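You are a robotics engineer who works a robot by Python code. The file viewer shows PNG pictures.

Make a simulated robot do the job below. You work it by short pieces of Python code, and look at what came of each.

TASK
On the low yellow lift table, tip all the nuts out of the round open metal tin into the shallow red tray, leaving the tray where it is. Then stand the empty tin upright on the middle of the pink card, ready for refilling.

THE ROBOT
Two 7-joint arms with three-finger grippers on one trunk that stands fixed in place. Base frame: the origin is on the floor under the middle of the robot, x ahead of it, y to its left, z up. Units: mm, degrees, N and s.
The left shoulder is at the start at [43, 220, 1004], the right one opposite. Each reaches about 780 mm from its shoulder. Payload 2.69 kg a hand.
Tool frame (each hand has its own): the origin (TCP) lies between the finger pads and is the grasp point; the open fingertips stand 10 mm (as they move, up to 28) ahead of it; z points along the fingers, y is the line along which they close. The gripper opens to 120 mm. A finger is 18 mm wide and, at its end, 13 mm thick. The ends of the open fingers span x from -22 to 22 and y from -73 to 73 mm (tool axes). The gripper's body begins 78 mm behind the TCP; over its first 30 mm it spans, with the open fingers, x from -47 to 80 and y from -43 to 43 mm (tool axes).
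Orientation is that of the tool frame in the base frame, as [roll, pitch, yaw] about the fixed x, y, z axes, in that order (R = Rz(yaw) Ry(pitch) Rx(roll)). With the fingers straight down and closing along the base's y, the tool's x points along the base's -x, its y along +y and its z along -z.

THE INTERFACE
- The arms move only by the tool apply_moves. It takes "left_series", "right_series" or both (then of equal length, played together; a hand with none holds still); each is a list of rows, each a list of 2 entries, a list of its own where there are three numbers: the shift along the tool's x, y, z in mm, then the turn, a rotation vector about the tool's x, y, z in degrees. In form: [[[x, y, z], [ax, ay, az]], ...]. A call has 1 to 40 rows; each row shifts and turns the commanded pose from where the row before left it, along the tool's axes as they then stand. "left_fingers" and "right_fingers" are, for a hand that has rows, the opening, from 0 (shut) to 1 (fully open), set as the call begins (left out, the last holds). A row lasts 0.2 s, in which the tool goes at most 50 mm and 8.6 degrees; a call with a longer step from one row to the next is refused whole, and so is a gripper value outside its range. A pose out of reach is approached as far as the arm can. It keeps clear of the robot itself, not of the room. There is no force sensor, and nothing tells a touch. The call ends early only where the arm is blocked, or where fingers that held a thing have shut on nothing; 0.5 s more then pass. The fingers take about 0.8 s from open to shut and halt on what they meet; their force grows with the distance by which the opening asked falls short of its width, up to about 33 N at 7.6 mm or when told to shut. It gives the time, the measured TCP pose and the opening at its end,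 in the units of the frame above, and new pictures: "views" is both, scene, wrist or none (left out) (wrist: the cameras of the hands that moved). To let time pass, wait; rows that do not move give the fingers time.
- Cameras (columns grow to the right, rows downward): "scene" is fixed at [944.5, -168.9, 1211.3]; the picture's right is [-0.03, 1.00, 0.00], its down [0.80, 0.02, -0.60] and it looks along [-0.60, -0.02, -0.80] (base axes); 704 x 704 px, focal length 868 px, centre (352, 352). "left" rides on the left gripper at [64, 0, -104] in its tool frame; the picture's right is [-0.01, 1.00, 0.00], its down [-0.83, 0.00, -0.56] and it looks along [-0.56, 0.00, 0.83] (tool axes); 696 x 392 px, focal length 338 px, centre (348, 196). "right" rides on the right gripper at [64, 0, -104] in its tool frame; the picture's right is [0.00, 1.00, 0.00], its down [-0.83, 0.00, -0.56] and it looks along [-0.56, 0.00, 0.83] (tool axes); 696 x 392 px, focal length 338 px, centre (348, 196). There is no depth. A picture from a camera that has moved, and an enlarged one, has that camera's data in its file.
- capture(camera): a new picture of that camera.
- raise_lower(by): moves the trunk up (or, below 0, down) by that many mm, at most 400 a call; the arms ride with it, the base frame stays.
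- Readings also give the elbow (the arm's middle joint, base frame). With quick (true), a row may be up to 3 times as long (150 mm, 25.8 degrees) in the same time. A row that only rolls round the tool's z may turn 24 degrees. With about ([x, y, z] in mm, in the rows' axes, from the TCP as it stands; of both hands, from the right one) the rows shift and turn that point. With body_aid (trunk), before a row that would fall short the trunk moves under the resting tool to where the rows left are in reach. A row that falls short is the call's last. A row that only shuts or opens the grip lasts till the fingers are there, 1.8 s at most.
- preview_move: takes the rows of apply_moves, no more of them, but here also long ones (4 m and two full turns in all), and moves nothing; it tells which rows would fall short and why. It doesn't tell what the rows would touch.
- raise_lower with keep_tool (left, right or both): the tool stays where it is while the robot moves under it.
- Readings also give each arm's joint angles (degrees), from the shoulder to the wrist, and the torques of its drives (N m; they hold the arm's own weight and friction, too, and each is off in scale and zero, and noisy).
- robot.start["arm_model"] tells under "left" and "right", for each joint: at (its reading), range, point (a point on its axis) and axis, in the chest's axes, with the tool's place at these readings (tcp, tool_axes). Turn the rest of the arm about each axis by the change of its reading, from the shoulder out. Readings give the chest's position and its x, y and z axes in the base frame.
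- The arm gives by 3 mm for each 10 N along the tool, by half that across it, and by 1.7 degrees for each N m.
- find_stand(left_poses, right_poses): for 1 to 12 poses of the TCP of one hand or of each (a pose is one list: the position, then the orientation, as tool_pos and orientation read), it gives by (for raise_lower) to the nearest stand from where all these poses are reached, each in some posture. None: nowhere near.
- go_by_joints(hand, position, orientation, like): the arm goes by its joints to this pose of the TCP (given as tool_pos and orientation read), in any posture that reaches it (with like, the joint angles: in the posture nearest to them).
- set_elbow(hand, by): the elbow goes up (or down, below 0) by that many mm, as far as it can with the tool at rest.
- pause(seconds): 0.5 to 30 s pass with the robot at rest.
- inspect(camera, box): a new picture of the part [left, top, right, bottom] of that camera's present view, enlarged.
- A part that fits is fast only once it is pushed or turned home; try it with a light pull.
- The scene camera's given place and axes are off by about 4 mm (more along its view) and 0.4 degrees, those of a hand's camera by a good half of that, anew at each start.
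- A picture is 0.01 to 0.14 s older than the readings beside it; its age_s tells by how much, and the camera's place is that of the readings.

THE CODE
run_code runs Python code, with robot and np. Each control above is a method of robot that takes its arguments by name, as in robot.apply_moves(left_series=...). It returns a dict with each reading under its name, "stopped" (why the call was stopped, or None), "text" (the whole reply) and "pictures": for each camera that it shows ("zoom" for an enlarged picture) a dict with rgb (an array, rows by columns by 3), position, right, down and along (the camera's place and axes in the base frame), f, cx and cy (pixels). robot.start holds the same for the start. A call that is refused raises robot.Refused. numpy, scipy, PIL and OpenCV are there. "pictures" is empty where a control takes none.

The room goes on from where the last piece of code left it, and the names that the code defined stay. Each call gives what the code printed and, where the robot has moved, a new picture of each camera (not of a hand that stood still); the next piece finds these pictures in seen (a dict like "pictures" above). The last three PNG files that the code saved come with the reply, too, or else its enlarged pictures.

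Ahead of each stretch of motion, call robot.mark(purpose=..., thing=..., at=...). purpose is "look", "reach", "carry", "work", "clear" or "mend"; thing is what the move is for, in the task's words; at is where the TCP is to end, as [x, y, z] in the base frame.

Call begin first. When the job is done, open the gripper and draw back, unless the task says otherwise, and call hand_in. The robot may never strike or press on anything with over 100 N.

Request:
begin()

```text
The code runs in /workdir/runs/start0.
time_s: 0.0
left_tool_pos: [468.0, 19.4, 787.2]
left_orientation: [-180.0, 0.0, 180.0]
left_finger_gap: 120.2
left_joint angles: [145.7, -4.4, 36.9, 78.6, -35.0, -54.9, 47.4]
left_joint torques: [10.32, 2.17, 3.66, -4.32, -0.11, 0.0, -0.06]
left_elbow: [298.8, 180.3, 1145.2]
right_tool_pos: [303.1, -270.4, 734.0]
right_orientation: [180.0, 0.1, 180.0]
right_finger_gap: 120.0
right_joint angles: [165.0, 4.9, -9.6, 134.7, 15.6, -7.7, -26.0]
right_joint torques: [15.28, -1.88, -0.07, -1.62, -0.05, 0.01, -0.12]
right_elbow: [241.8, -250.6, 1218.9]
trunk travel left (down, up): [-372.0, 66.0]
chest position: [25.3, -0.4, 1012.1]
chest axes: [[0.9232, -0.0002, -0.3844], [0.0002, 1.0, 0.0], [0.3844, -0.0001, 0.9232]]
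at 0 s; pictures: scene, right, left
```

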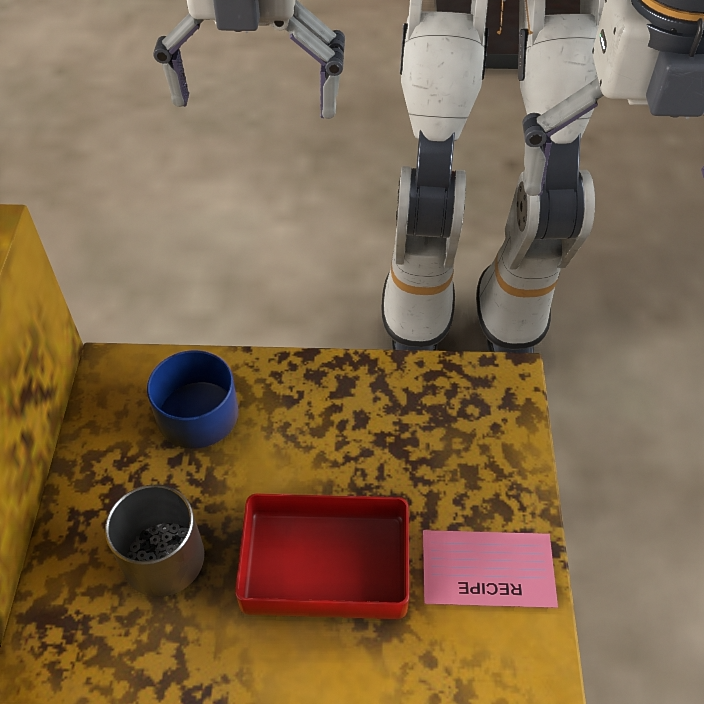

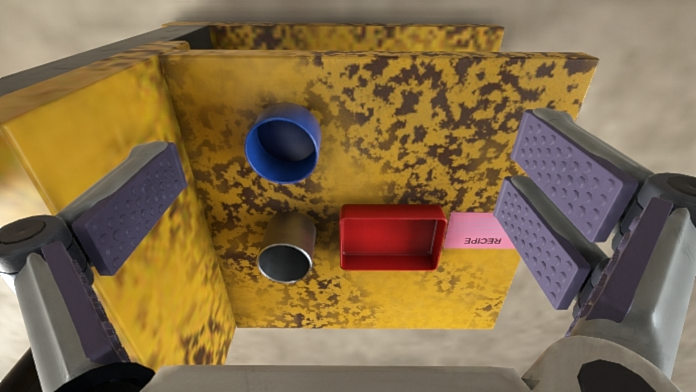

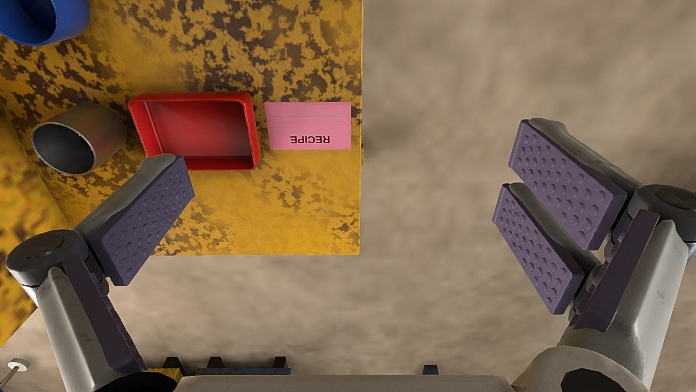

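```python
import numpy as np, json
from PIL import Image
np.set_printoptions(precision=3, suppress=True)
S=robot.start
print(S.keys())
for k,p in S['pictures'].items():
    print(k,{a:(b if a!='rgb' else b.shape) for a,b in p.items()})
print(S['arm_model'])
for k,p in S['pictures'].items():
    Image.fromarray(p['rgb']).save(f'start_{k}.png')
z1=robot.inspect(camera='scene',box=[85,465,225,605])
z2=robot.inspect(camera='scene',box=[220,450,430,660])
z3=robot.inspect(camera='scene',box=[400,480,580,660])
for i,z in enumerate([z1,z2,z3]):
    p=z['pictures']['zoom']
    print({a:(b if a!='rgb' else b.shape) for a,b in p.items()})
    Image.fromarray(p['rgb']).save(f'z{i}.png')
```

```text
dict_keys(['stopped', 'text', 'time_s', 'left_tool_pos', 'left_orientation', 'left_finger_gap', 'left_joint angles', 'left_joint torques', 'left_elbow', 'right_tool_pos', 'right_orientation', 'right_finger_gap', 'right_joint angles', 'right_joint torques', 'right_elbow', 'trunk travel left (down, up)', 'chest position', 'chest axes', 'pictures', 'arm_model'])
scene {'position': array([ 944.5, -168.9, 1211.3]), 'right': array([-0.029,  1.   ,  0.   ]), 'down': array([ 0.798,  0.023, -0.602]), 'along': array([-0.602, -0.017, -0.798]), 'f': 868.5, 'cx': 352.0, 'cy': 352.0, 'age_s': 0.04, 'rgb': (704, 704, 3)}
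right {'position': array([ 239.6, -269.6,  837.7]), 'right': array([-0.003,  1.   , -0.   ]), 'down': array([0.83 , 0.003, 0.558]), 'along': array([ 0.558,  0.002, -0.83 ]), 'f': 338.4, 'cx': 348.0, 'cy': 196.0, 'age_s': 0.035, 'rgb': (392, 696, 3)}
left {'position': array([404.8,  20.4, 891.2]), 'right': array([0.006, 1.   , 0.   ]), 'down': array([ 0.832, -0.006,  0.555]), 'along': array([ 0.555, -0.003, -0.832]), 'f': 338.4, 'cx': 348.0, 'cy': 196.0, 'age_s': 0.042, 'rgb': (392, 696, 3)}
{'left': {'at': [145.66, -4.43, 36.92, 78.65, -35.03, -54.88, 47.38], 'range': [[-66.0, 170.0], [-23.0, 147.0], [-147.0, 147.0], [2.0, 144.0], [-164.0, 164.0], [-115.0, 115.0], [-172.0, 172.0]], 'point': [[20.0, 154.2, 0.0], [20.0, 220.2, 0.0], [69.1, 213.5, 71.9], [201.7, 180.8, 225.9], [276.8, 130.1, 224.1], [410.6, 20.0, 166.0], [431.8, 20.0, 115.3]], 'axis': [[0.0, -1.0, 0.0], [-0.8257, 0.0, 0.5641], [-0.5625, 0.0773, -0.8232], [0.5308, 0.7971, -0.2878], [-0.7323, 0.6024, 0.3177], [-0.6796, -0.6769, -0.2828], [-0.3847, 0.0006, 0.923]], 'slides': [False, False, False, False, False, False, False], 'tcp': [495.4, 19.9, -37.4], 'tool_axes': [[-0.923, 0.0004, -0.3847], [0.0006, 1.0, -0.0004], [0.3847, -0.0006, -0.923]]}, 'right': {'at': [165.05, 4.89, -9.57, 134.69, 15.59, -7.68, -25.97], 'range': [[-66.0, 170.0], [-23.0, 147.0], [-147.0, 147.0], [2.0, 144.0], [-164.0, 164.0], [-115.0, 115.0], [-172.0, 172.0]], 'point': [[20.0, -154.2, 0.0], [20.0, -220.2, 0.0], [42.5, -227.7, 84.1], [121.7, -249.7, 272.7], [188.3, -259.7, 212.1], [278.6, -270.3, 53.6], [299.8, -270.2, 2.8]], 'axis': [[0.0, -1.0, 0.0], [0.9661, 0.0, -0.258], [0.2571, -0.0853, 0.9626], [0.1823, 0.9825, 0.0383], [0.4939, -0.0578, -0.8676], [-0.4041, -0.8988, -0.1702], [0.3866, 0.0008, -0.9222]], 'slides': [False, False,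 False, False, False, False, False], 'tcp': [363.8, -270.1, -149.7], 'tool_axes': [[-0.9222, 0.0006, -0.3866], [0.0003, 1.0, 0.001], [0.3866, 0.0008, -0.9222]]}}
{'position': array([ 944.5, -168.9, 1211.3]), 'right': array([-0.029,  1.   ,  0.   ]), 'down': array([ 0.798,  0.023, -0.602]), 'along': array([-0.602, -0.017, -0.798]), 'f': 4367.2, 'cx': 1342.6, 'cy': -568.2, 'age_s': 0.04, 'rgb': (704, 704, 3)}
{'position': array([ 944.5, -168.9, 1211.3]), 'right': array([-0.029,  1.   ,  0.   ]), 'down': array([ 0.798,  0.023, -0.602]), 'along': array([-0.602, -0.017, -0.798]), 'f': 2911.5, 'cx': 442.5, 'cy': -328.5, 'age_s': 0.04, 'rgb': (704, 704, 3)}
{'position': array([ 944.5, -168.9, 1211.3]), 'right': array([-0.029,  1.   ,  0.   ]), 'down': array([ 0.798,  0.023, -0.602]), 'along': array([-0.602, -0.017, -0.798]), 'f': 3396.7, 'cx': -187.7, 'cy': -500.6, 'age_s': 0.04, 'rgb': (704, 704, 3)}
at 0 s; pictures: z0.png, z1.png, z2.png
```

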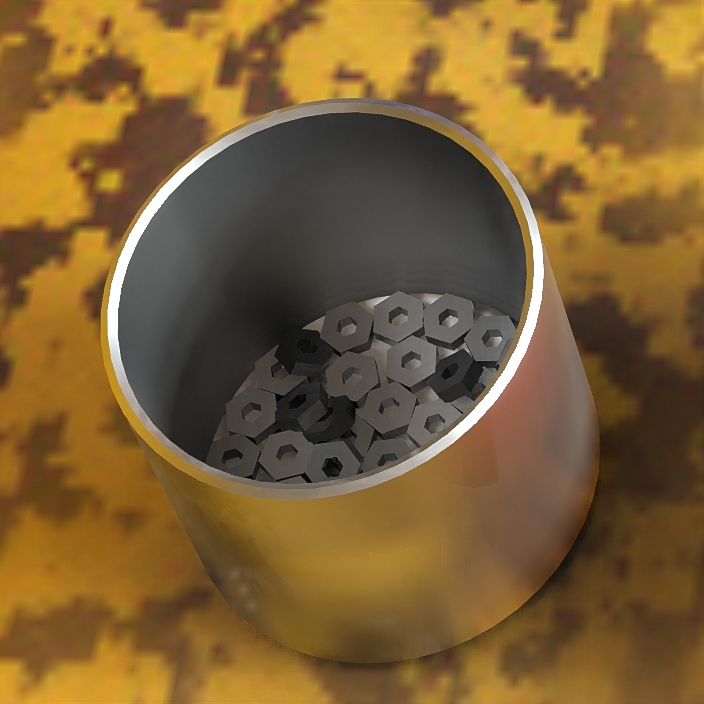

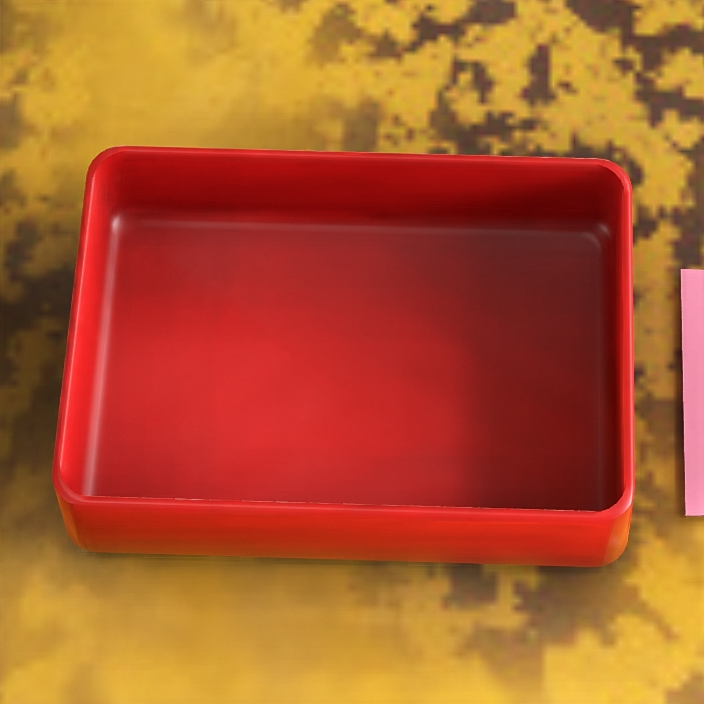

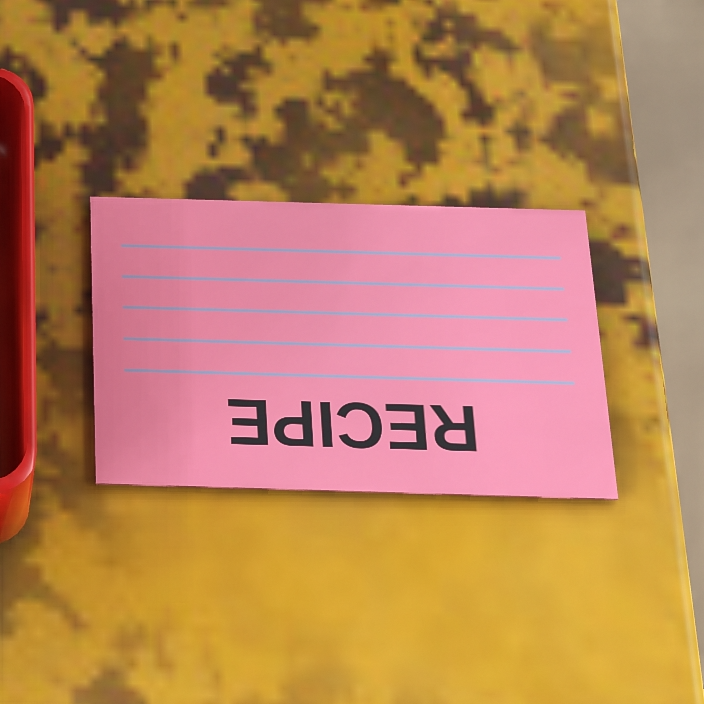

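```python
Z={'tin':z1['pictures']['zoom'],'tray':z2['pictures']['zoom'],'card':z3['pictures']['zoom']}
def zoom(cam,box,name):
    p=robot.inspect(camera=cam,box=box)['pictures']['zoom']
    Z[name]=p
    Image.fromarray(p['rgb']).save(name+'.png')
    print(name,p['rgb'].shape,p['f'],p['cx'],p['cy'])
    return p
zoom('left',[230,70,380,190],'l_card')
zoom('left',[20,70,180,190],'l_tin')
zoom('right',[235,180,365,300],'r_tin')
```

```text
l_card (392, 696, 3) 1105.4 488.5 411.6
l_tin (392, 696, 3) 1105.4 1136.8 411.6
r_tin (392, 696, 3) 1105.4 504.8 52.3
at 0 s; pictures: l_card.png, l_tin.png, r_tin.png
```

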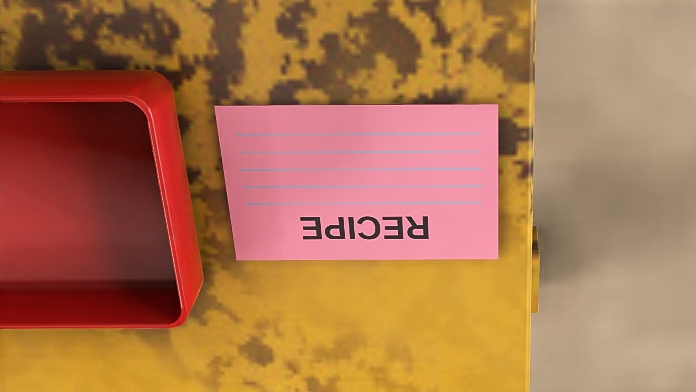

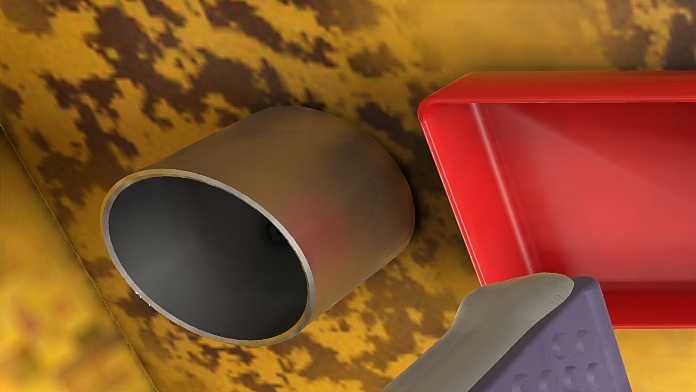

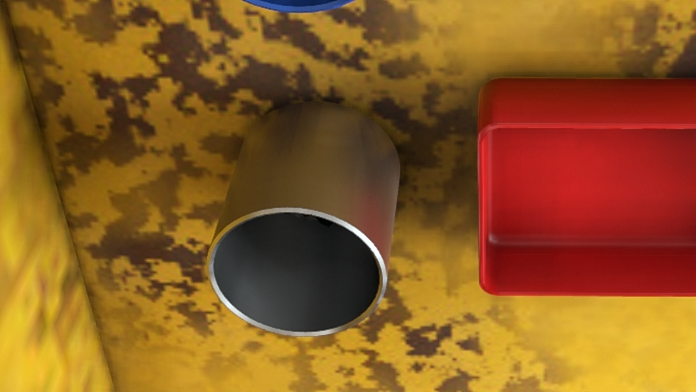

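```python
from scipy.optimize import least_squares
from scipy.spatial.transform import Rotation as Rot
def ray(p,uv):
    d=p['along']+p['right']*(uv[0]-p['cx'])/p['f']+p['down']*(uv[1]-p['cy'])/p['f']
    return np.array(p['position'],float),d/np.linalg.norm(d)
def proj(p,X):
    X=np.asarray(X,float)-p['position']
    z=X@p['along']
    return np.stack([p['cx']+p['f']*(X@p['right'])/z,p['cy']+p['f']*(X@p['down'])/z],-1)
def tri(obs):
    A=np.zeros((3,3));b=np.zeros(3)
    for p,uv in obs:
        o,d=ray(p,uv);M=np.eye(3)-np.outer(d,d);A+=M;b+=M@o
    X=np.linalg.solve(A,b)
    res=[np.linalg.norm(np.cross(X-ray(p,uv)[0],ray(p,uv)[1])) for p,uv in obs]
    return X,np.array(res)
def onz(p,uv,z):
    o,d=ray(p,uv);return o+d*(z-o[2])/d[2]
P0=S['pictures']
cs=[(90.5,197),(585,210.5),(618,498.5),(96,483.5)]
cl=[(214.5,105.5),(498.5,104),(498.5,258.5),(236,260)]
card=[]
for a,b in zip(cs,cl):
    X,r=tri([(Z['card'],a),(Z['l_card'],b)]);print(X,r);card.append(X)
card=np.array(card);print(card.mean(0),[np.linalg.norm(card[i]-card[(i+1)%4]) for i in range(4)])
# rim outer points
rim={'tin':[(350,98),(101,320),(290,498),(545,265),(500,140),(200,145),(150,440),(480,425)],
'l_tin':[(101,218),(160,169),(317,285),(255,345),(240,190),(160,310)],
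'r_tin':[(207,268),(290,208),(387,278),(305,336)]}
def f(x):
    r=[]
    for k,pts in rim.items():
        for uv in pts:
            X=onz(Z[k],uv,x[2]);r.append(np.hypot(X[0]-x[0],X[1]-x[1])-x[3])
    return r
s=least_squares(f,[600,-350,550,38]);print(s.x,s.fun)
# table corners
print(tri([(P0['scene'],(542,353)),(P0['right'],(599,58))]))
print(tri([(P0['scene'],(84,344)),(P0['right'],(162,56))]))
print(tri([(P0['left'],(359,255)),(P0['right'],(494,328))]))
```

```text
[ 562.203 -105.308  407.922] [3.484 3.484]
[562.167  20.834 409.143] [3.269 3.269]
[637.454  20.726 408.87 ] [3.263 3.263]
[ 637.671 -105.64   408.187] [3.343 3.343]
[599.874 -42.347 408.53 ] [np.float64(126.14826322951922), np.float64(75.28773120553035), np.float64(126.36830714807778), np.float64(75.46959527354042)]
[ 598.177 -360.977  483.167   39.922] [ 1.606  2.976 -1.856 -2.769  1.317  3.859  0.463 -2.717 -4.899 -3.46
  4.623  2.613  0.477 -2.079  0.303  0.05  -0.176 -0.332]
(array([329.141,  35.601, 402.195]), array([0.485, 0.485]))
(array([ 329.229, -500.454,  397.557]), array([2.737, 2.737]))
(array([870.134,  40.003, 400.833]), array([1.72, 1.72]))
at 0 s; pictures: none, as the robot has not moved
```

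```python
import cv2
def rect(p,z,x0=300,x1=900,y0=-520,y1=60,s=1.0):
    xs=np.arange(x0,x1,s);ys=np.arange(y0,y1,s)
    Y,X=np.meshgrid(ys,xs)
    uv=proj(p,np.stack([X,Y,np.full_like(X,z,dtype=float)],-1)).astype(np.float32)
    return cv2.remap(p['rgb'],uv[...,0],uv[...,1],cv2.INTER_LINEAR)
zoom('right',[150,40,400,200],'r_a');zoom('right',[350,40,610,200],'r_b');zoom('right',[190,170,530,340],'r_c')
zoom('left',[0,0,370,200],'l_a');
views={'scene':P0['scene'],'r_a':Z['r_a'],'r_b':Z['r_b'],'r_c':Z['r_c'],'l_a':Z['l_a']}
Rr={k:rect(p,404) for k,p in views.items()}
Image.fromarray(np.hstack([Rr['scene'],Rr['r_c'],Rr['l_a']])).save('rect.png')
Image.fromarray(np.hstack([Rr['scene'],Rr['r_a'],Rr['r_b']])).save('rect2.png')
```

```text
r_a (392, 696, 3) 829.1 526.9 382.2
r_b (392, 696, 3) 829.1 24.6 382.2
r_c (392, 696, 3) 692.7 323.4 75.2
l_a (392, 696, 3) 636.5 654.6 368.7
at 0 s; pictures: l_a.png, rect.png, rect2.png
```

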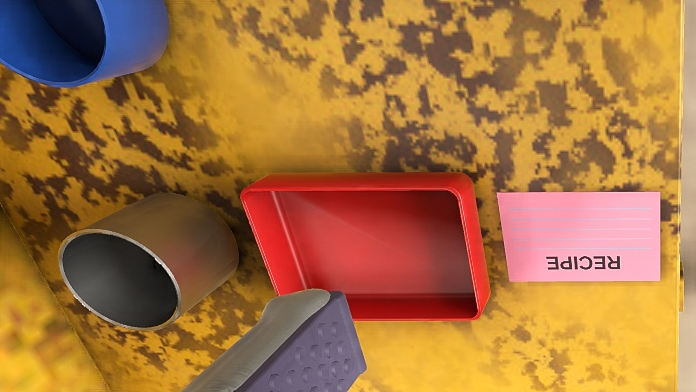

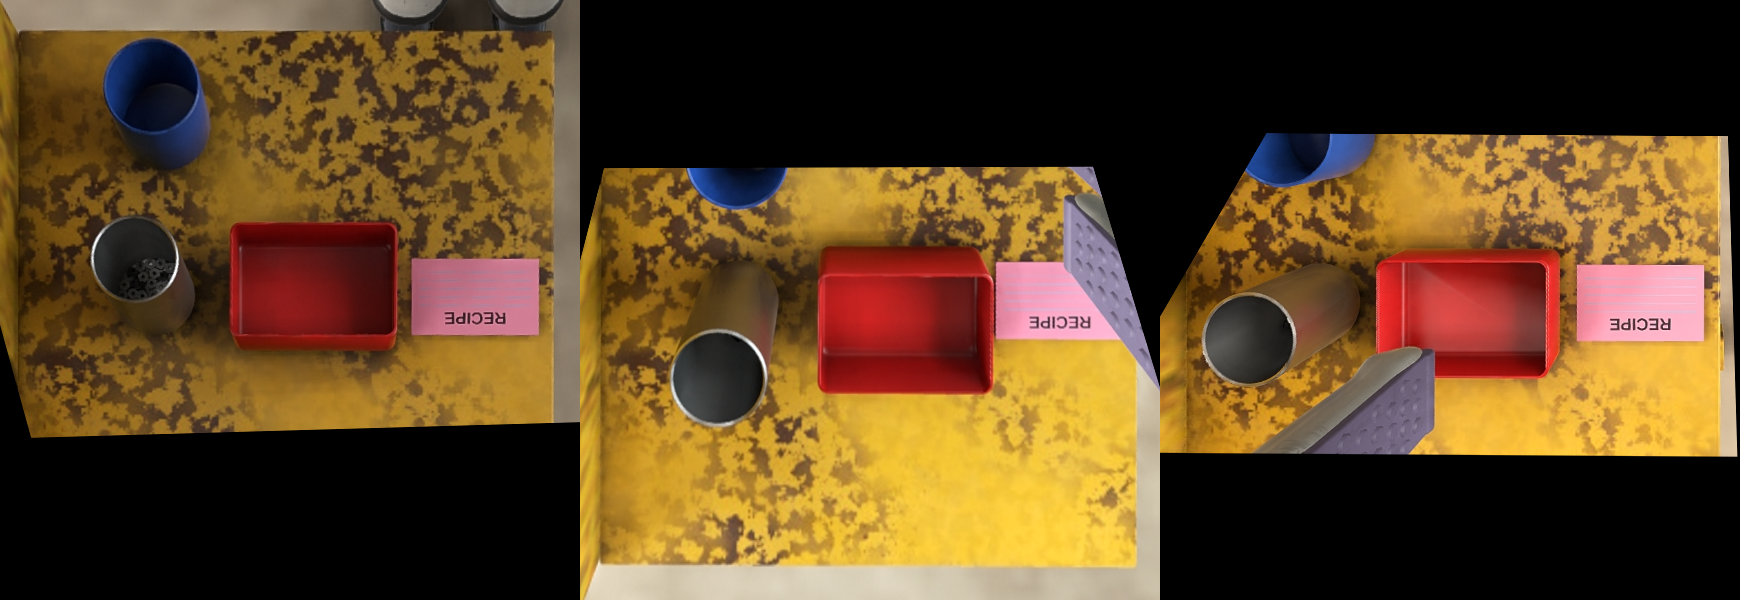

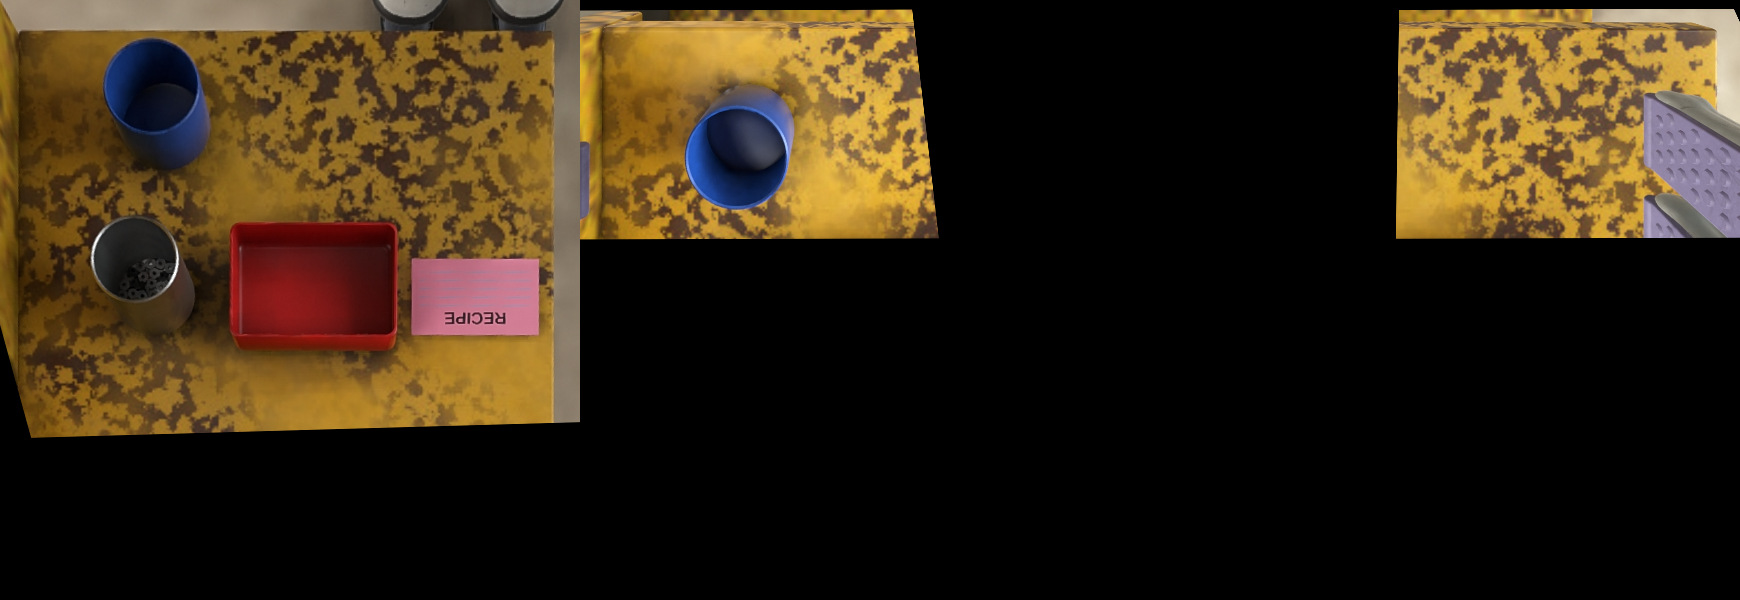

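```python
def gray(a): 
    g=cv2.cvtColor(a,cv2.COLOR_RGB2GRAY).astype(np.float32);return g
def yellowmask(a):
    a=a.astype(int);return (a.sum(2)>40)
M=[]
gs=gray(Rr['scene'])
for k in ['r_a','r_b','r_c','l_a']:
    g=gray(Rr[k]);n=0
    for i in range(50,420,20):
        for j in range(45,540,20):
            h=18;m=14
            t=gs[i-h:i+h,j-h:j+h];w=g[i-h-m:i+h+m,j-h-m:j+h+m]
            if t.min()<5 or w.min()<5 or t.std()<9: continue
            X=300+i;Y=-520+j
            if (480<X<680 and -460<Y<40) or (X<500 and -440<Y<-290): continue
            c=cv2.matchTemplate(w,t,cv2.TM_CCOEFF_NORMED)
            _,mx,_,(a,b)=cv2.minMaxLoc(c)
            if mx<0.88 or a in(0,2*m) or b in (0,2*m): continue
            da=0.5*(c[b,a-1]-c[b,a+1])/(c[b,a-1]-2*c[b,a]+c[b,a+1]);db=0.5*(c[b-1,a]-c[b+1,a])/(c[b-1,a]-2*c[b,a]+c[b+1,a])
            uv1=proj(P0['scene'],[X,Y,404]);uv2=proj(P0['right' if k[0]=='r' else 'left'],[X+b+db-m,Y+a+da-m,404])
            M.append((k[0],uv1,uv2));n+=1
    print(k,n)
def adj(p,x):
    q=dict(p);R=Rot.from_rotvec(np.radians(x[3:6])).as_matrix()
    q['position']=p['position']+x[:3]
    for a in('right','down','along'):q[a]=R@p[a]
    return q
def f(x):
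    cs_=adj(P0['scene'],x[0:6]);cr=adj(P0['right'],x[6:12]);cl_=adj(P0['left'],x[12:18]);z=x[18]
    r=[]
    for k,a,b in M:
        r+=list((onz(cs_,a,z)-onz(cr if k=='r' else cl_,b,z))[:2]/0.7)
    for a,b in zip(cs,cl):
        r+=list((onz(adj(Z['card'],x[0:6]),a,z+0.6)-onz(adj(Z['l_card'],x[12:18]),b,z+0.6))[:2]/0.3)
    r+=list(x[0:3]/4)+list(x[3:6]/0.3)+list(x[6:9]/2)+list(x[9:12]/0.17)+list(x[12:15]/2)+list(x[15:18]/0.17)
    return np.array(r)
x0=np.zeros(19);x0[18]=404
s=least_squares(f,x0,loss='soft_l1');B=s.x;print(B,np.std(s.fun[:-18]))
cov=np.linalg.inv(s.jac.T@s.jac);print(np.sqrt(np.diag(cov)))
def A(name):
    p=Z[name] if name in Z else P0[name]
    return adj(p,B[6:12] if name.startswith('r') else B[12:18] if name.startswith('l') else B[0:6])
card=np.array([tri([(A('card'),a),(A('l_card'),b)])[0] for a,b in zip(cs,cl)]);print(card,card.mean(0),[np.linalg.norm(card[i]-card[(i+1)%4]) for i in range(4)])
def f2(x):
    r=[]
    for k,pts in rim.items():
        for uv in pts:
            X=onz(A(k),uv,x[2]);r.append(np.hypot(X[0]-x[0],X[1]-x[1])-x[3])
    return r
s2=least_squares(f2,[600,-350,550,38]);print(s2.x,s2.fun)
```

```text
r_a 32
r_b 76
r_c 18
l_a 27
[  0.92    3.078  -1.949  -0.052   0.15   -0.059   1.768  -0.088   0.126
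  -0.035   0.119  -0.009  -2.448  -0.541   0.315  -0.315   0.208  -0.088
 405.579] 1.5149581041713742
[3.505 2.185 2.428 0.073 0.092 0.12  2.482 1.652 1.472 0.056 0.062 0.118
 2.435 1.708 1.462 0.109 0.169 0.121 3.117]
[[ 559.508 -105.781  406.814]
 [ 559.724   20.63   406.567]
 [ 635.289   20.392  406.259]
 [ 635.142 -106.232  406.827]] [597.416 -42.748 406.617] [np.float64(126.41146708858386), np.float64(75.56592163174878), np.float64(126.62516809756336), np.float64(75.6353775071057)]
[ 596.366 -360.243  484.955   39.811] [-0.502  0.487 -0.029 -0.446  1.526  0.589 -0.122  0.627 -0.044 -0.732
  0.522 -0.294  0.024 -0.667  0.598 -0.644 -0.793 -0.099]
at 0 s; pictures: none, as the robot has not moved
```

```python
TZ=405.6
# tray rim outer edges
def show(name,curves,out):
    p=A(name);im=p['rgb'].copy()
    for c in curves:
        uv=proj(p,c)
        cv2.polylines(im,[np.round(uv*16).astype(np.int32)],False,(0,255,0),1,cv2.LINE_AA,4)
    return im
def circ(c,r):
    t=np.linspace(0,2*np.pi,80);return np.array(c)+np.stack([r*np.cos(t),r*np.sin(t),0*t],1)
for z in(430,435,440,445):
    print(z,'near',onz(A('tray'),(350,151),z)[0],onz(A('r_tin'),(600,123),z)[0],onz(A('l_card'),(60,98),z)[0],'far',onz(A('tray'),(350,511),z)[0],onz(A('r_tin'),(600,296),z)[0],onz(A('l_card'),(60,328),z)[0],
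     'R',onz(A('tray'),(69,320),z)[1],onz(A('r_tin'),(478.5,200),z)[1],onz(A('l_tin'),(449,200),z)[1],'L',onz(A('tray'),(633,320),z)[1],onz(A('l_card'),(172,220),z)[1])
zoom('scene',[130,330,260,460],'cup')
cup={'r_a':[],'cup':[]}
ims=[show(n,[circ([596.4,-360.2,485],39.5),circ([596.4,-360.2,TZ],39.5)],None) for n in('tin','l_tin','r_tin')]
Image.fromarray(np.hstack([np.pad(ims[0],((0,80),(0,0),(0,0))),np.vstack(ims[1:])])).save('ov.png')
Image.fromarray(Z['r_a']['rgb']).save('r_a2.png')
```

```text
430 near 534.9010708156859 553.5219410750376 548.3466271366335 far 645.5416278169782 666.7232437645687 659.1995006499328 R -283.646086644957 -281.71854502761727 -290.8001770030642 L -121.58795639174515 -126.54942304044627
435 near 537.5347924319829 549.6948991614449 546.7649436403249 far 647.4655242914994 661.5083407839975 656.4168511185645 R -282.8901759849565 -281.57104389151885 -287.43453601691186 L -121.87174526327861 -124.96325398398065
440 near 540.1685140482797 545.8678572478523 545.1832601440162 far 649.3894207660205 656.2934378034264 653.6342015871962 R -282.13426532495595 -281.42354275542044 -284.06889503075945 L -122.15553413481207 -123.37708492751503
445 near 542.8022356645766 542.0408153342596 543.6015766477076 far 651.3133172405417 651.0785348228553 650.851552055828 R -281.3783546649554 -281.2760416193221 -280.7032540446071 L -122.43932300634553 -121.7909158710494
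cup (704, 704, 3) 4703.1 1202.2 119.1
at 0 s; pictures: cup.png, ov.png, r_a2.png
```

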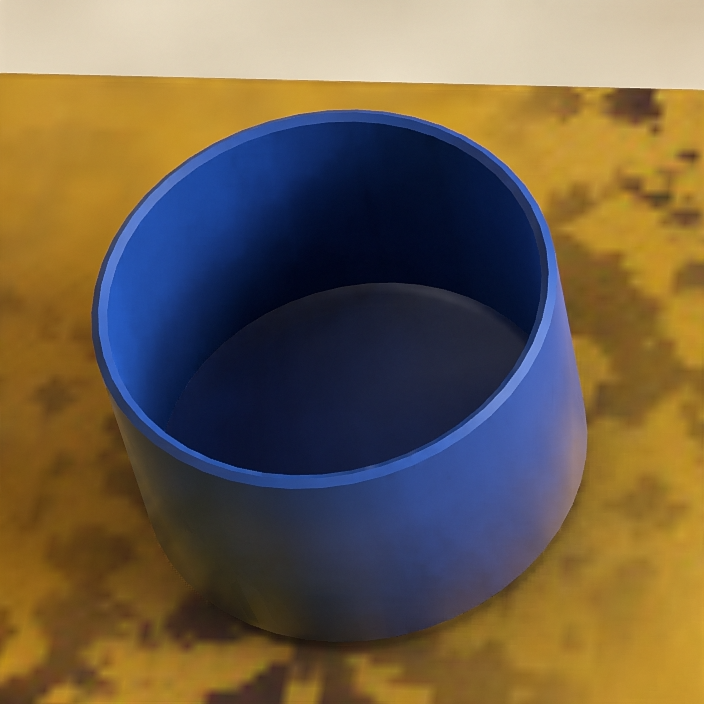

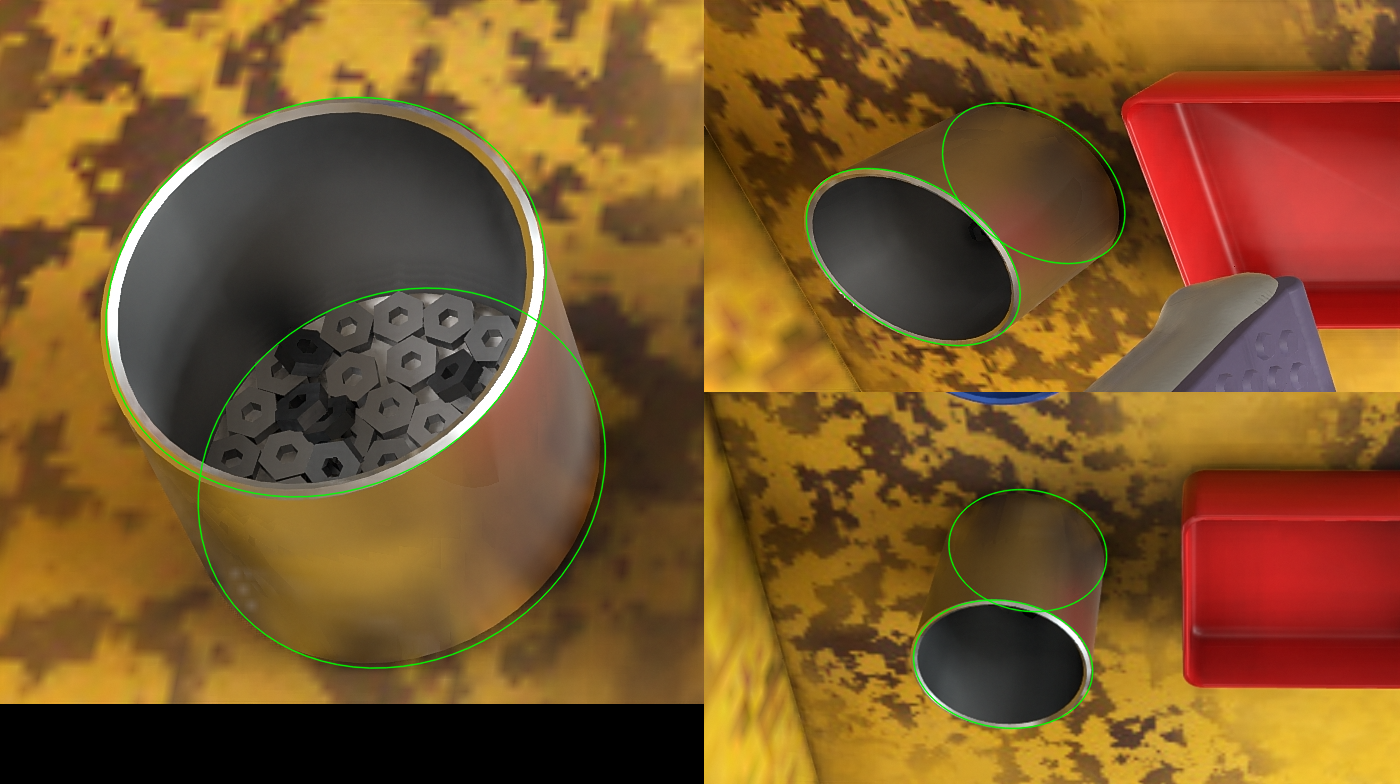

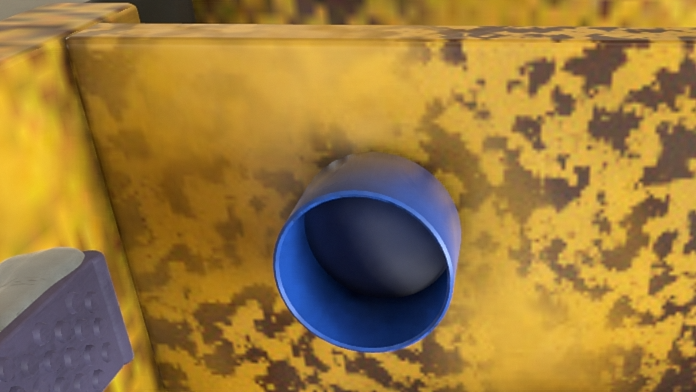

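```python
rimc={'cup':[(345,110),(93,315),(295,489),(557,268)],'r_a':[(274,265),(355,191),(455,275),(370,352)]}
def f3(x):
    return [np.hypot(*(onz(A(k),uv,x[2])[:2]-x[:2]))-x[3] for k,pts in rimc.items() for uv in pts]
s3=least_squares(f3,[420,-350,470,42]);print(s3.x,s3.fun)
print('wall top near',tri([(A('scene'),(25,205)),(A('right'),(3,125))]))
print('wall base',onz(A('scene'),(83,345),TZ),onz(A('scene'),(0,645),TZ),onz(A('right'),(235,327),TZ))
zoom('scene',[130,0,370,140],'g1');zoom('scene',[500,0,704,204],'g2')
Image.fromarray(P0['right']['rgb']).resize((1392,784)).save('rr.png')
```

```text
[ 427.716 -350.12   464.695   44.637] [ 0.066  0.018  0.049 -0.094  0.18  -0.263  0.28  -0.235]
wall top near (array([ 328.99 , -501.918,  622.029]), array([0.057, 0.057]))
wall base [ 334.14  -497.935  405.6  ] [ 684.837 -499.495  405.6  ] [ 858.294 -502.598  405.6  ]
g1 (704, 704, 3) 2547.5 651.2 1032.5
g2 (704, 704, 3) 2997.1 -510.7 1214.7
at 0 s; pictures: g1.png, g2.png, rr.png
```

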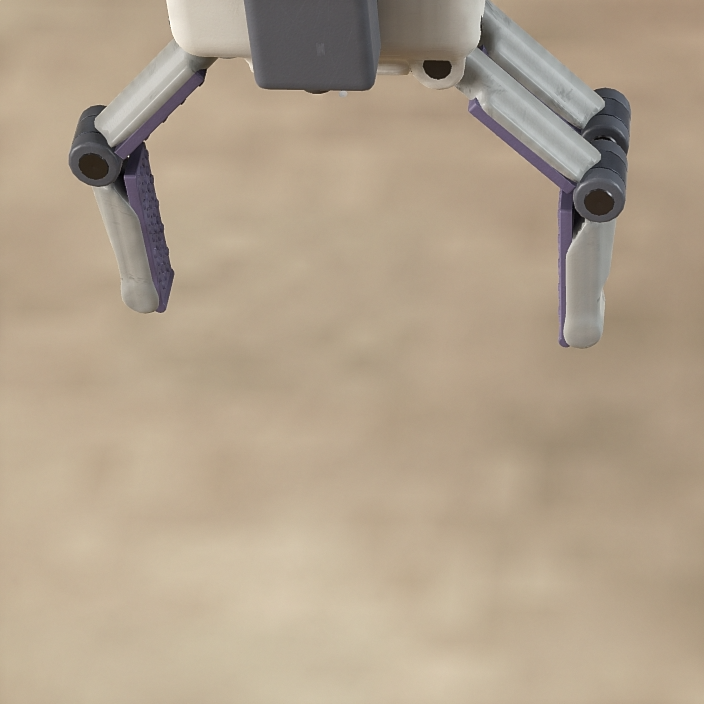

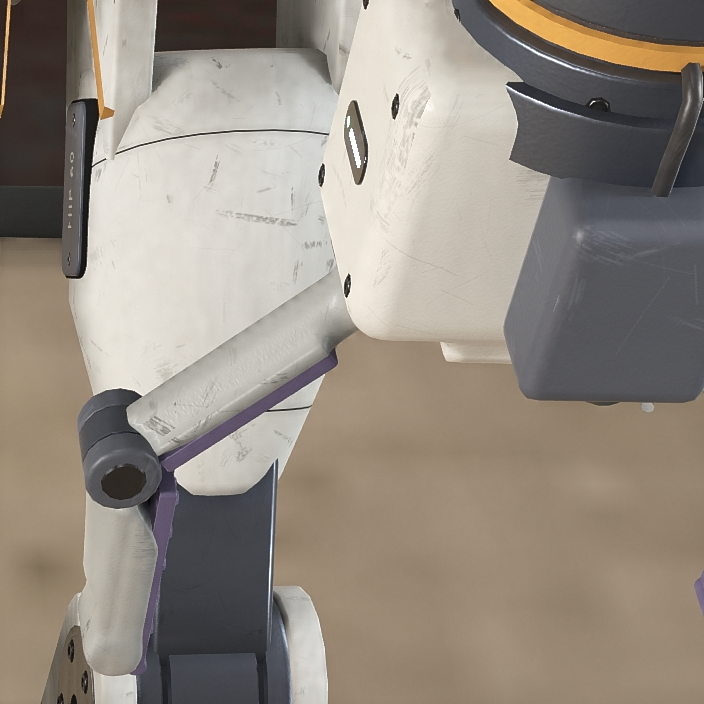

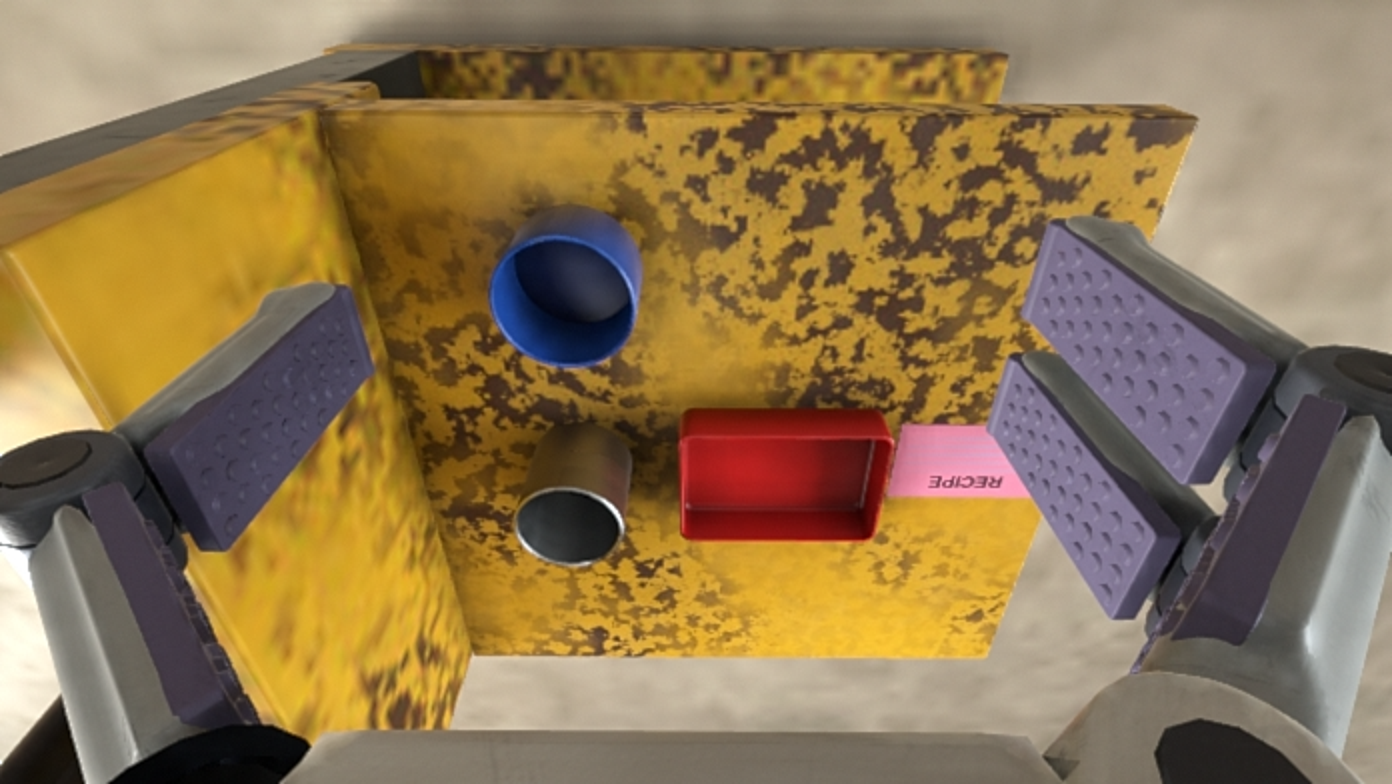

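```python
TIN=np.array([596.4,-360.4]);RT=39.2;HT=79.4
CUP=np.array([427.7,-350.1]);CARD=np.array([597.4,-42.7])
def Rh(yaw,pitch,roll=0):
    # fingers point to azimuth yaw, pitch below horizontal; roll 0 = camera on top; roll about tool z
    y,p=np.radians([yaw,pitch])
    z=np.array([np.cos(p)*np.cos(y),np.cos(p)*np.sin(y),-np.sin(p)])
    x=np.array([np.sin(p)*np.cos(y),np.sin(p)*np.sin(y),np.cos(p)])
    return np.stack([x,np.cross(z,x),z],1)@Rot.from_euler('z',roll,degrees=True).as_matrix()
def rpy(R): return list(Rot.from_matrix(R).as_euler('xyz',degrees=True))
def Rof(o): return Rot.from_euler('xyz',o,degrees=True).as_matrix()
def pose(p,R): return [float(v) for v in list(p)+rpy(R)]
poses=[pose([596,-360,458],Rh(-20,32)),pose([596,-350,520],Rh(-20,32)),pose([612,-250,495],Rh(-25,20,-110)),pose([605,-220,510],Rh(-25,10,-160)),pose([597,-43,459],Rh(10,32))]
for sub in ([0],[2],[3],[4],[0,1,2,3,4]):
    try:
        r=robot.find_stand(right_poses=[poses[i] for i in sub]);print(sub,r['text'])
    except Exception as e: print(e)
AM=S['arm_model']
def fk(q,side='right',all=False):
    m=AM[side];R=np.eye(3);t=np.zeros(3);pts=[]
    for i in range(7):
        p=np.array(m['point'][i]);a=np.array(m['axis'][i]);a=a/np.linalg.norm(a)
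        pts.append(R@p+t)
        Ri=Rot.from_rotvec(a*np.radians(q[i]-m['at'][i])).as_matrix()
        t=R@(p-Ri@p)+t;R=R@Ri
    T=R@np.array(m['tcp'])+t;RR=R@np.array(m['tool_axes']).T
    return (T,RR,np.array(pts)) if all else (T,RR)
C0=np.array(S['chest position']);CA0=np.array(S['chest axes']).T
T,RR,pts=fk(S['right_joint angles'],all=True);print(CA0@T+C0,rpy(CA0@RR));print(pts@CA0.T+C0)
```

```text
[0] by: -200.0
[2] by: -200.0
[3] by: -200.0
[4] by: -100.0
[0, 1, 2, 3, 4] by: -100.0
[ 303.138 -270.688  733.812] [np.float64(179.95204193626466), np.float64(0.05862507847319417), np.float64(179.94167241434374)]
[[  43.733 -154.604 1004.412]
 [  43.72  -220.604 1004.412]
 [  96.878 -228.132 1073.357]
 [ 242.609 -250.217 1216.898]
 [ 280.703 -260.256 1135.311]
 [ 302.936 -270.897  954.25 ]
 [ 302.904 -270.794  899.202]]
at 0 s; pictures: scene
```

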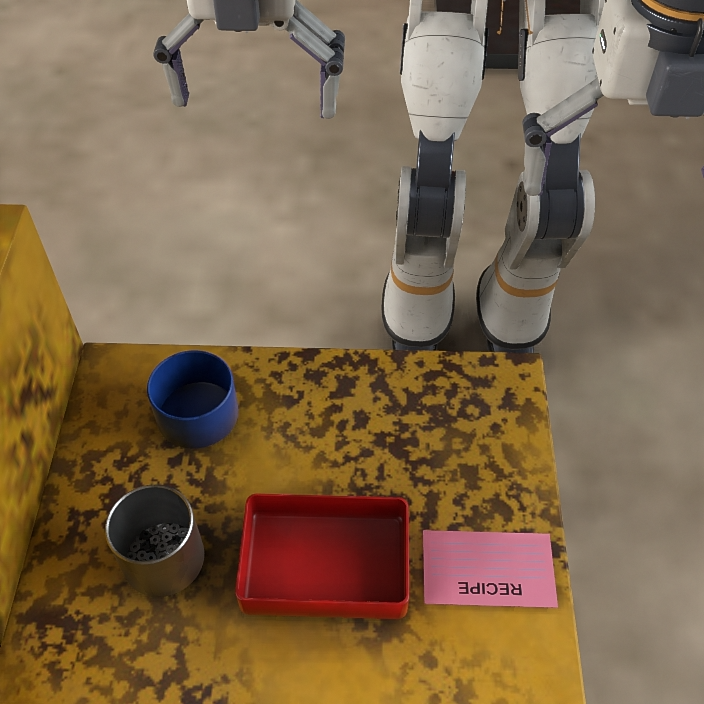

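```python
zoom('scene',[320,0,680,360],'legs')
sc=A('scene')
print(onz(sc,(419,308),0),onz(sc,(513,308),0))
def ony(p,uv,y):
    o,d=ray(p,uv);return o+d*(y-o[1])/d[1]
for a,b in [((419,308),(513,308)),((421,290),(527,294)),((430,205),(560,207)),((436,140),(566,143)),((443,50),(590,52))]:
    # symmetric pair about y=0
    o,d1=ray(sc,a);_,d2=ray(sc,b)
    o2=o*[1,-1,1];d2=d2*[1,-1,1]
    t=np.linalg.lstsq(np.stack([d1,-d2],1),o2-o,rcond=None)[0];print(o+d1*t[0])
```

```text
legs (704, 704, 3) 1698.4 62.6 688.4
[-75.187 -73.103   0.   ] [-79.759  97.645   0.   ]
[ -6.083 -79.381  81.883]
[ 40.231 -83.104 180.655]
[ 88.237 -86.194 406.377]
[ 52.392 -83.138 485.643]
[ 53.161 -85.042 617.168]
at 0 s; pictures: legs.png
```

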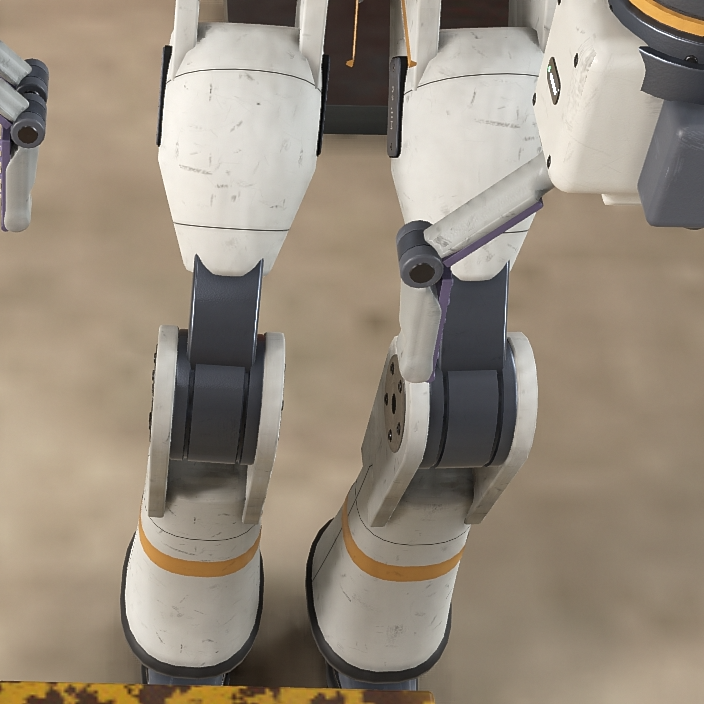

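```python
from scipy.spatial.transform import Slerp
def rows_from(p0,R0,path):
    rows=[];p=np.array(p0,float);R=R0
    for q,Q in path:
        rows.append([[float(v) for v in R.T@(np.array(q)-p)],[float(v) for v in Rot.from_matrix(R.T@Q).as_rotvec(degrees=True)]])
        p=np.array(q,float);R=Q
    return rows
def maxstep(rows): return max(np.linalg.norm(r[0]) for r in rows),max(np.linalg.norm(r[1]) for r in rows)
p0=np.array(S['right_tool_pos']);R0=Rof(S['right_orientation'])
print(rpy(Rh(0,90,-180)))
for sgn in(-1,1):
    path=[]
    for t in np.linspace(0,1,27)[1:]:
        path.append((p0+(np.array([520,-332,710])-p0)*t,Rh(-20*t,90-58*t,sgn*180*(1-t))))
    rows=rows_from(p0,R0,path);print(maxstep(rows))
    r=robot.preview_move(right_series=rows);print(sgn,r['text'],r.keys())
RNG=np.array(AM['right']['range'])
def chest(pos,bow): return np.array(pos,float),Rot.from_euler('y',bow,degrees=True).as_matrix()
def ik(p,R,q0,ch,w=0.02,side='right',ref=None):
    C,CA=ch;ref=q0 if ref is None else ref
    def f(q):
        T,RR=fk(q,side)
        return np.r_[CA@T+C-p,5*Rot.from_matrix((CA@RR).T@R).as_rotvec(degrees=True),w*(q-ref)]
    s=least_squares(f,np.clip(q0,RNG[:,0]+1,RNG[:,1]-1),bounds=(RNG[:,0],RNG[:,1]))
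    return s.x,np.linalg.norm(s.fun[:6]),fk(s.x,side,all=True)[2][3]@CA.T+C
for sgn in(-1,1):
    q=np.array(S['right_joint angles'])
    for i,t in enumerate(np.linspace(0,1,27)[1:]):
        q,e,el=ik(p0+(np.array([520,-332,710])-p0)*t,Rh(-20*t,90-58*t,sgn*180*(1-t)),q,(C0,CA0))
        if i%5==0: print(sgn,i,q.round(0),round(e,1),el.round(0))
```

```text
[np.float64(180.0), np.float64(0.0), np.float64(180.0)]
(np.float64(8.721205368349237), np.float64(8.007765498574475))
-1 every row is in reach dict_keys(['stopped', 'text', 'every row is in reach', 'pictures'])
(np.float64(8.721205368349237), np.float64(6.904431338174017))
1 every row is in reach dict_keys(['stopped', 'text', 'every row is in reach', 'pictures'])
-1 0 [165.   6. -10. 135.  19.  -5. -22.] 0.0 [ 243. -254. 1216.]
-1 5 [164.  16.  -6. 134.  35.   9.  -5.] 0.0 [ 240. -302. 1205.]
-1 10 [160.  34.   3. 132.  40.  30.  16.] 0.0 [ 228. -383. 1163.]
-1 15 [148.  50.  18. 129.  32.  49.  46.] 0.0 [ 215. -439. 1095.]
-1 20 [131.  56.  34. 123.  19.  60.  82.] 0.0 [ 218. -453. 1039.]
-1 25 [115.  55.  48. 114.   7.  68. 120.] 0.0 [ 229. -447.  994.]
1 0 [165.   6.  -9. 135.  12.  -5. -30.] 0.0 [ 242. -257. 1216.]
1 5 [163.  10.  -9. 134.  -4.   8. -46.] 0.0 [ 247. -274. 1207.]
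1 10 [158.   4. -12. 132. -17.  23. -61.] 0.0 [ 268. -248. 1190.]
1 15 [148.  -9. -19. 129. -20.  39. -76.] 0.0 [ 295. -183. 1150.]
1 20 [135. -23. -29. 123. -11.  50. -96.] 0.0 [ 306. -120. 1086.]
1 25 [ 127.  -23.  -29.  114.    7.   53. -138.] 0.0 [ 314. -120. 1051.]
at 0 s; pictures: scene
```

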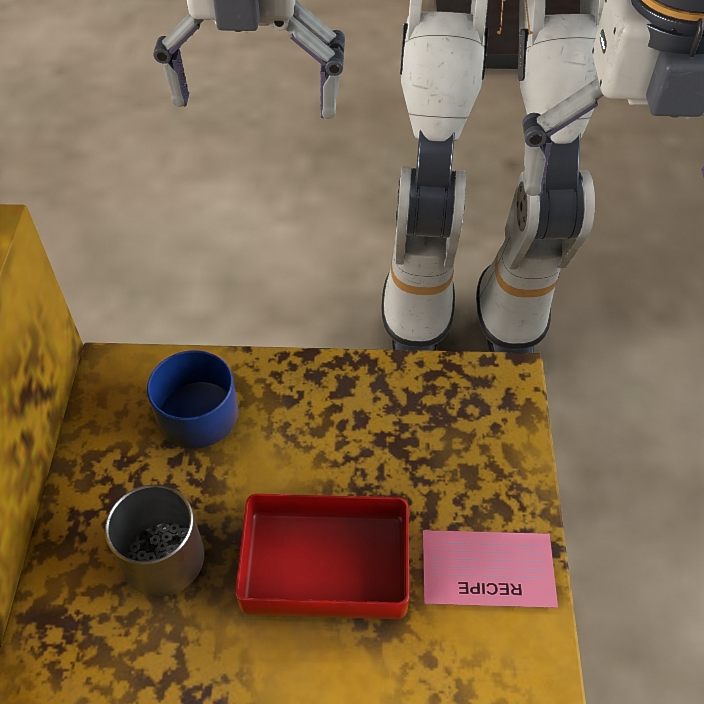

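```python
zoom('right',[0,0,260,146],'r_post');zoom('right',[0,240,260,392],'r_post2');zoom('left',[0,120,300,392],'l_post')
rc=A('right')
def onx(p,uv,x):
    o,d=ray(p,uv);return o+d*(x-o[0])/d[0]
for uv in [(0,79),(0,96),(182,26),(209,27),(214,48)]:
    print(uv,onx(rc,uv,330),onx(rc,uv,340))
```

```text
r_post (392, 696, 3) 905.8 931.6 524.7
r_post2 (392, 696, 3) 872.7 897.5 -113.5
l_post (392, 696, 3) 487.7 501.5 109.5
(0, 79) [ 330.    -605.177  504.105] [ 340.    -643.029  466.452]
(0, 96) [ 330.    -560.44   556.468] [ 340.    -593.245  524.724]
(182, 26) [ 330.    -580.561  134.627] [ 340.    -615.636   55.288]
(209, 27) [ 330.    -525.938  146.646] [ 340.    -554.85    68.663]
(214, 48) [ 330.    -450.92   346.334] [ 340.    -471.367  290.88 ]
at 0 s; pictures: r_post.png, r_post2.png, l_post.png
```

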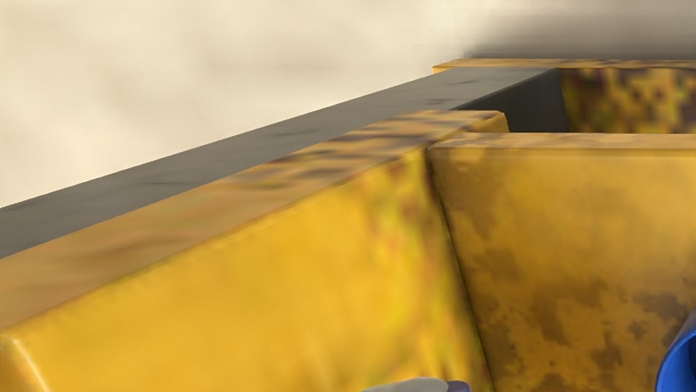

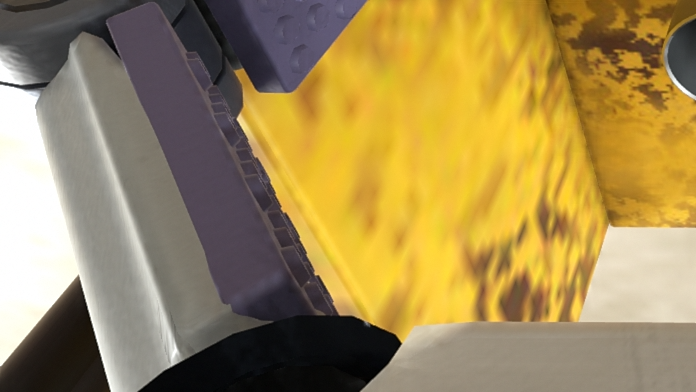

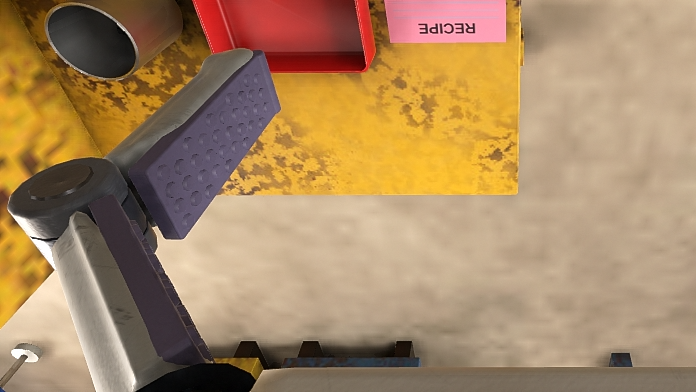

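```python
robot.mark(purpose='reach',thing='round open metal tin',at=[596,-360,457])
r=robot.raise_lower(by=-160,keep_tool='left');print(r['text']);last=r
```

```text
time_s: 2.9
left_tool_pos: [467.7, 19.3, 787.8]
left_orientation: [-179.9, 0.1, 180.0]
left_finger_gap: 120.2
left_joint angles: [169.9, 6.3, 58.0, 78.3, -41.7, -79.8, 54.6]
left_joint torques: [9.25, 1.7, 4.42, -4.55, -0.07, -0.01, -0.07]
left_elbow: [297.9, 230.4, 1033.9]
right_tool_pos: [274.4, -271.0, 536.1]
right_orientation: [-179.8, -9.9, 179.8]
right_finger_gap: 120.0
right_joint angles: [169.8, 5.5, -9.6, 136.8, 10.5, -6.3, -21.3]
right_joint torques: [14.46, -1.76, -0.33, -0.1, 0.01, -0.08, -0.15]
right_elbow: [302.8, -252.6, 1022.1]
trunk travel left (down, up): [-212.0, 226.0]
chest position: [58.6, 0.2, 855.0]
chest axes: [[0.8062, 0.0, -0.5917], [0.0, 1.0, 0.0], [0.5917, 0.0, 0.8062]]
the right hand was carried 28.0 mm aside
at 3 s; pictures: scene, right
```

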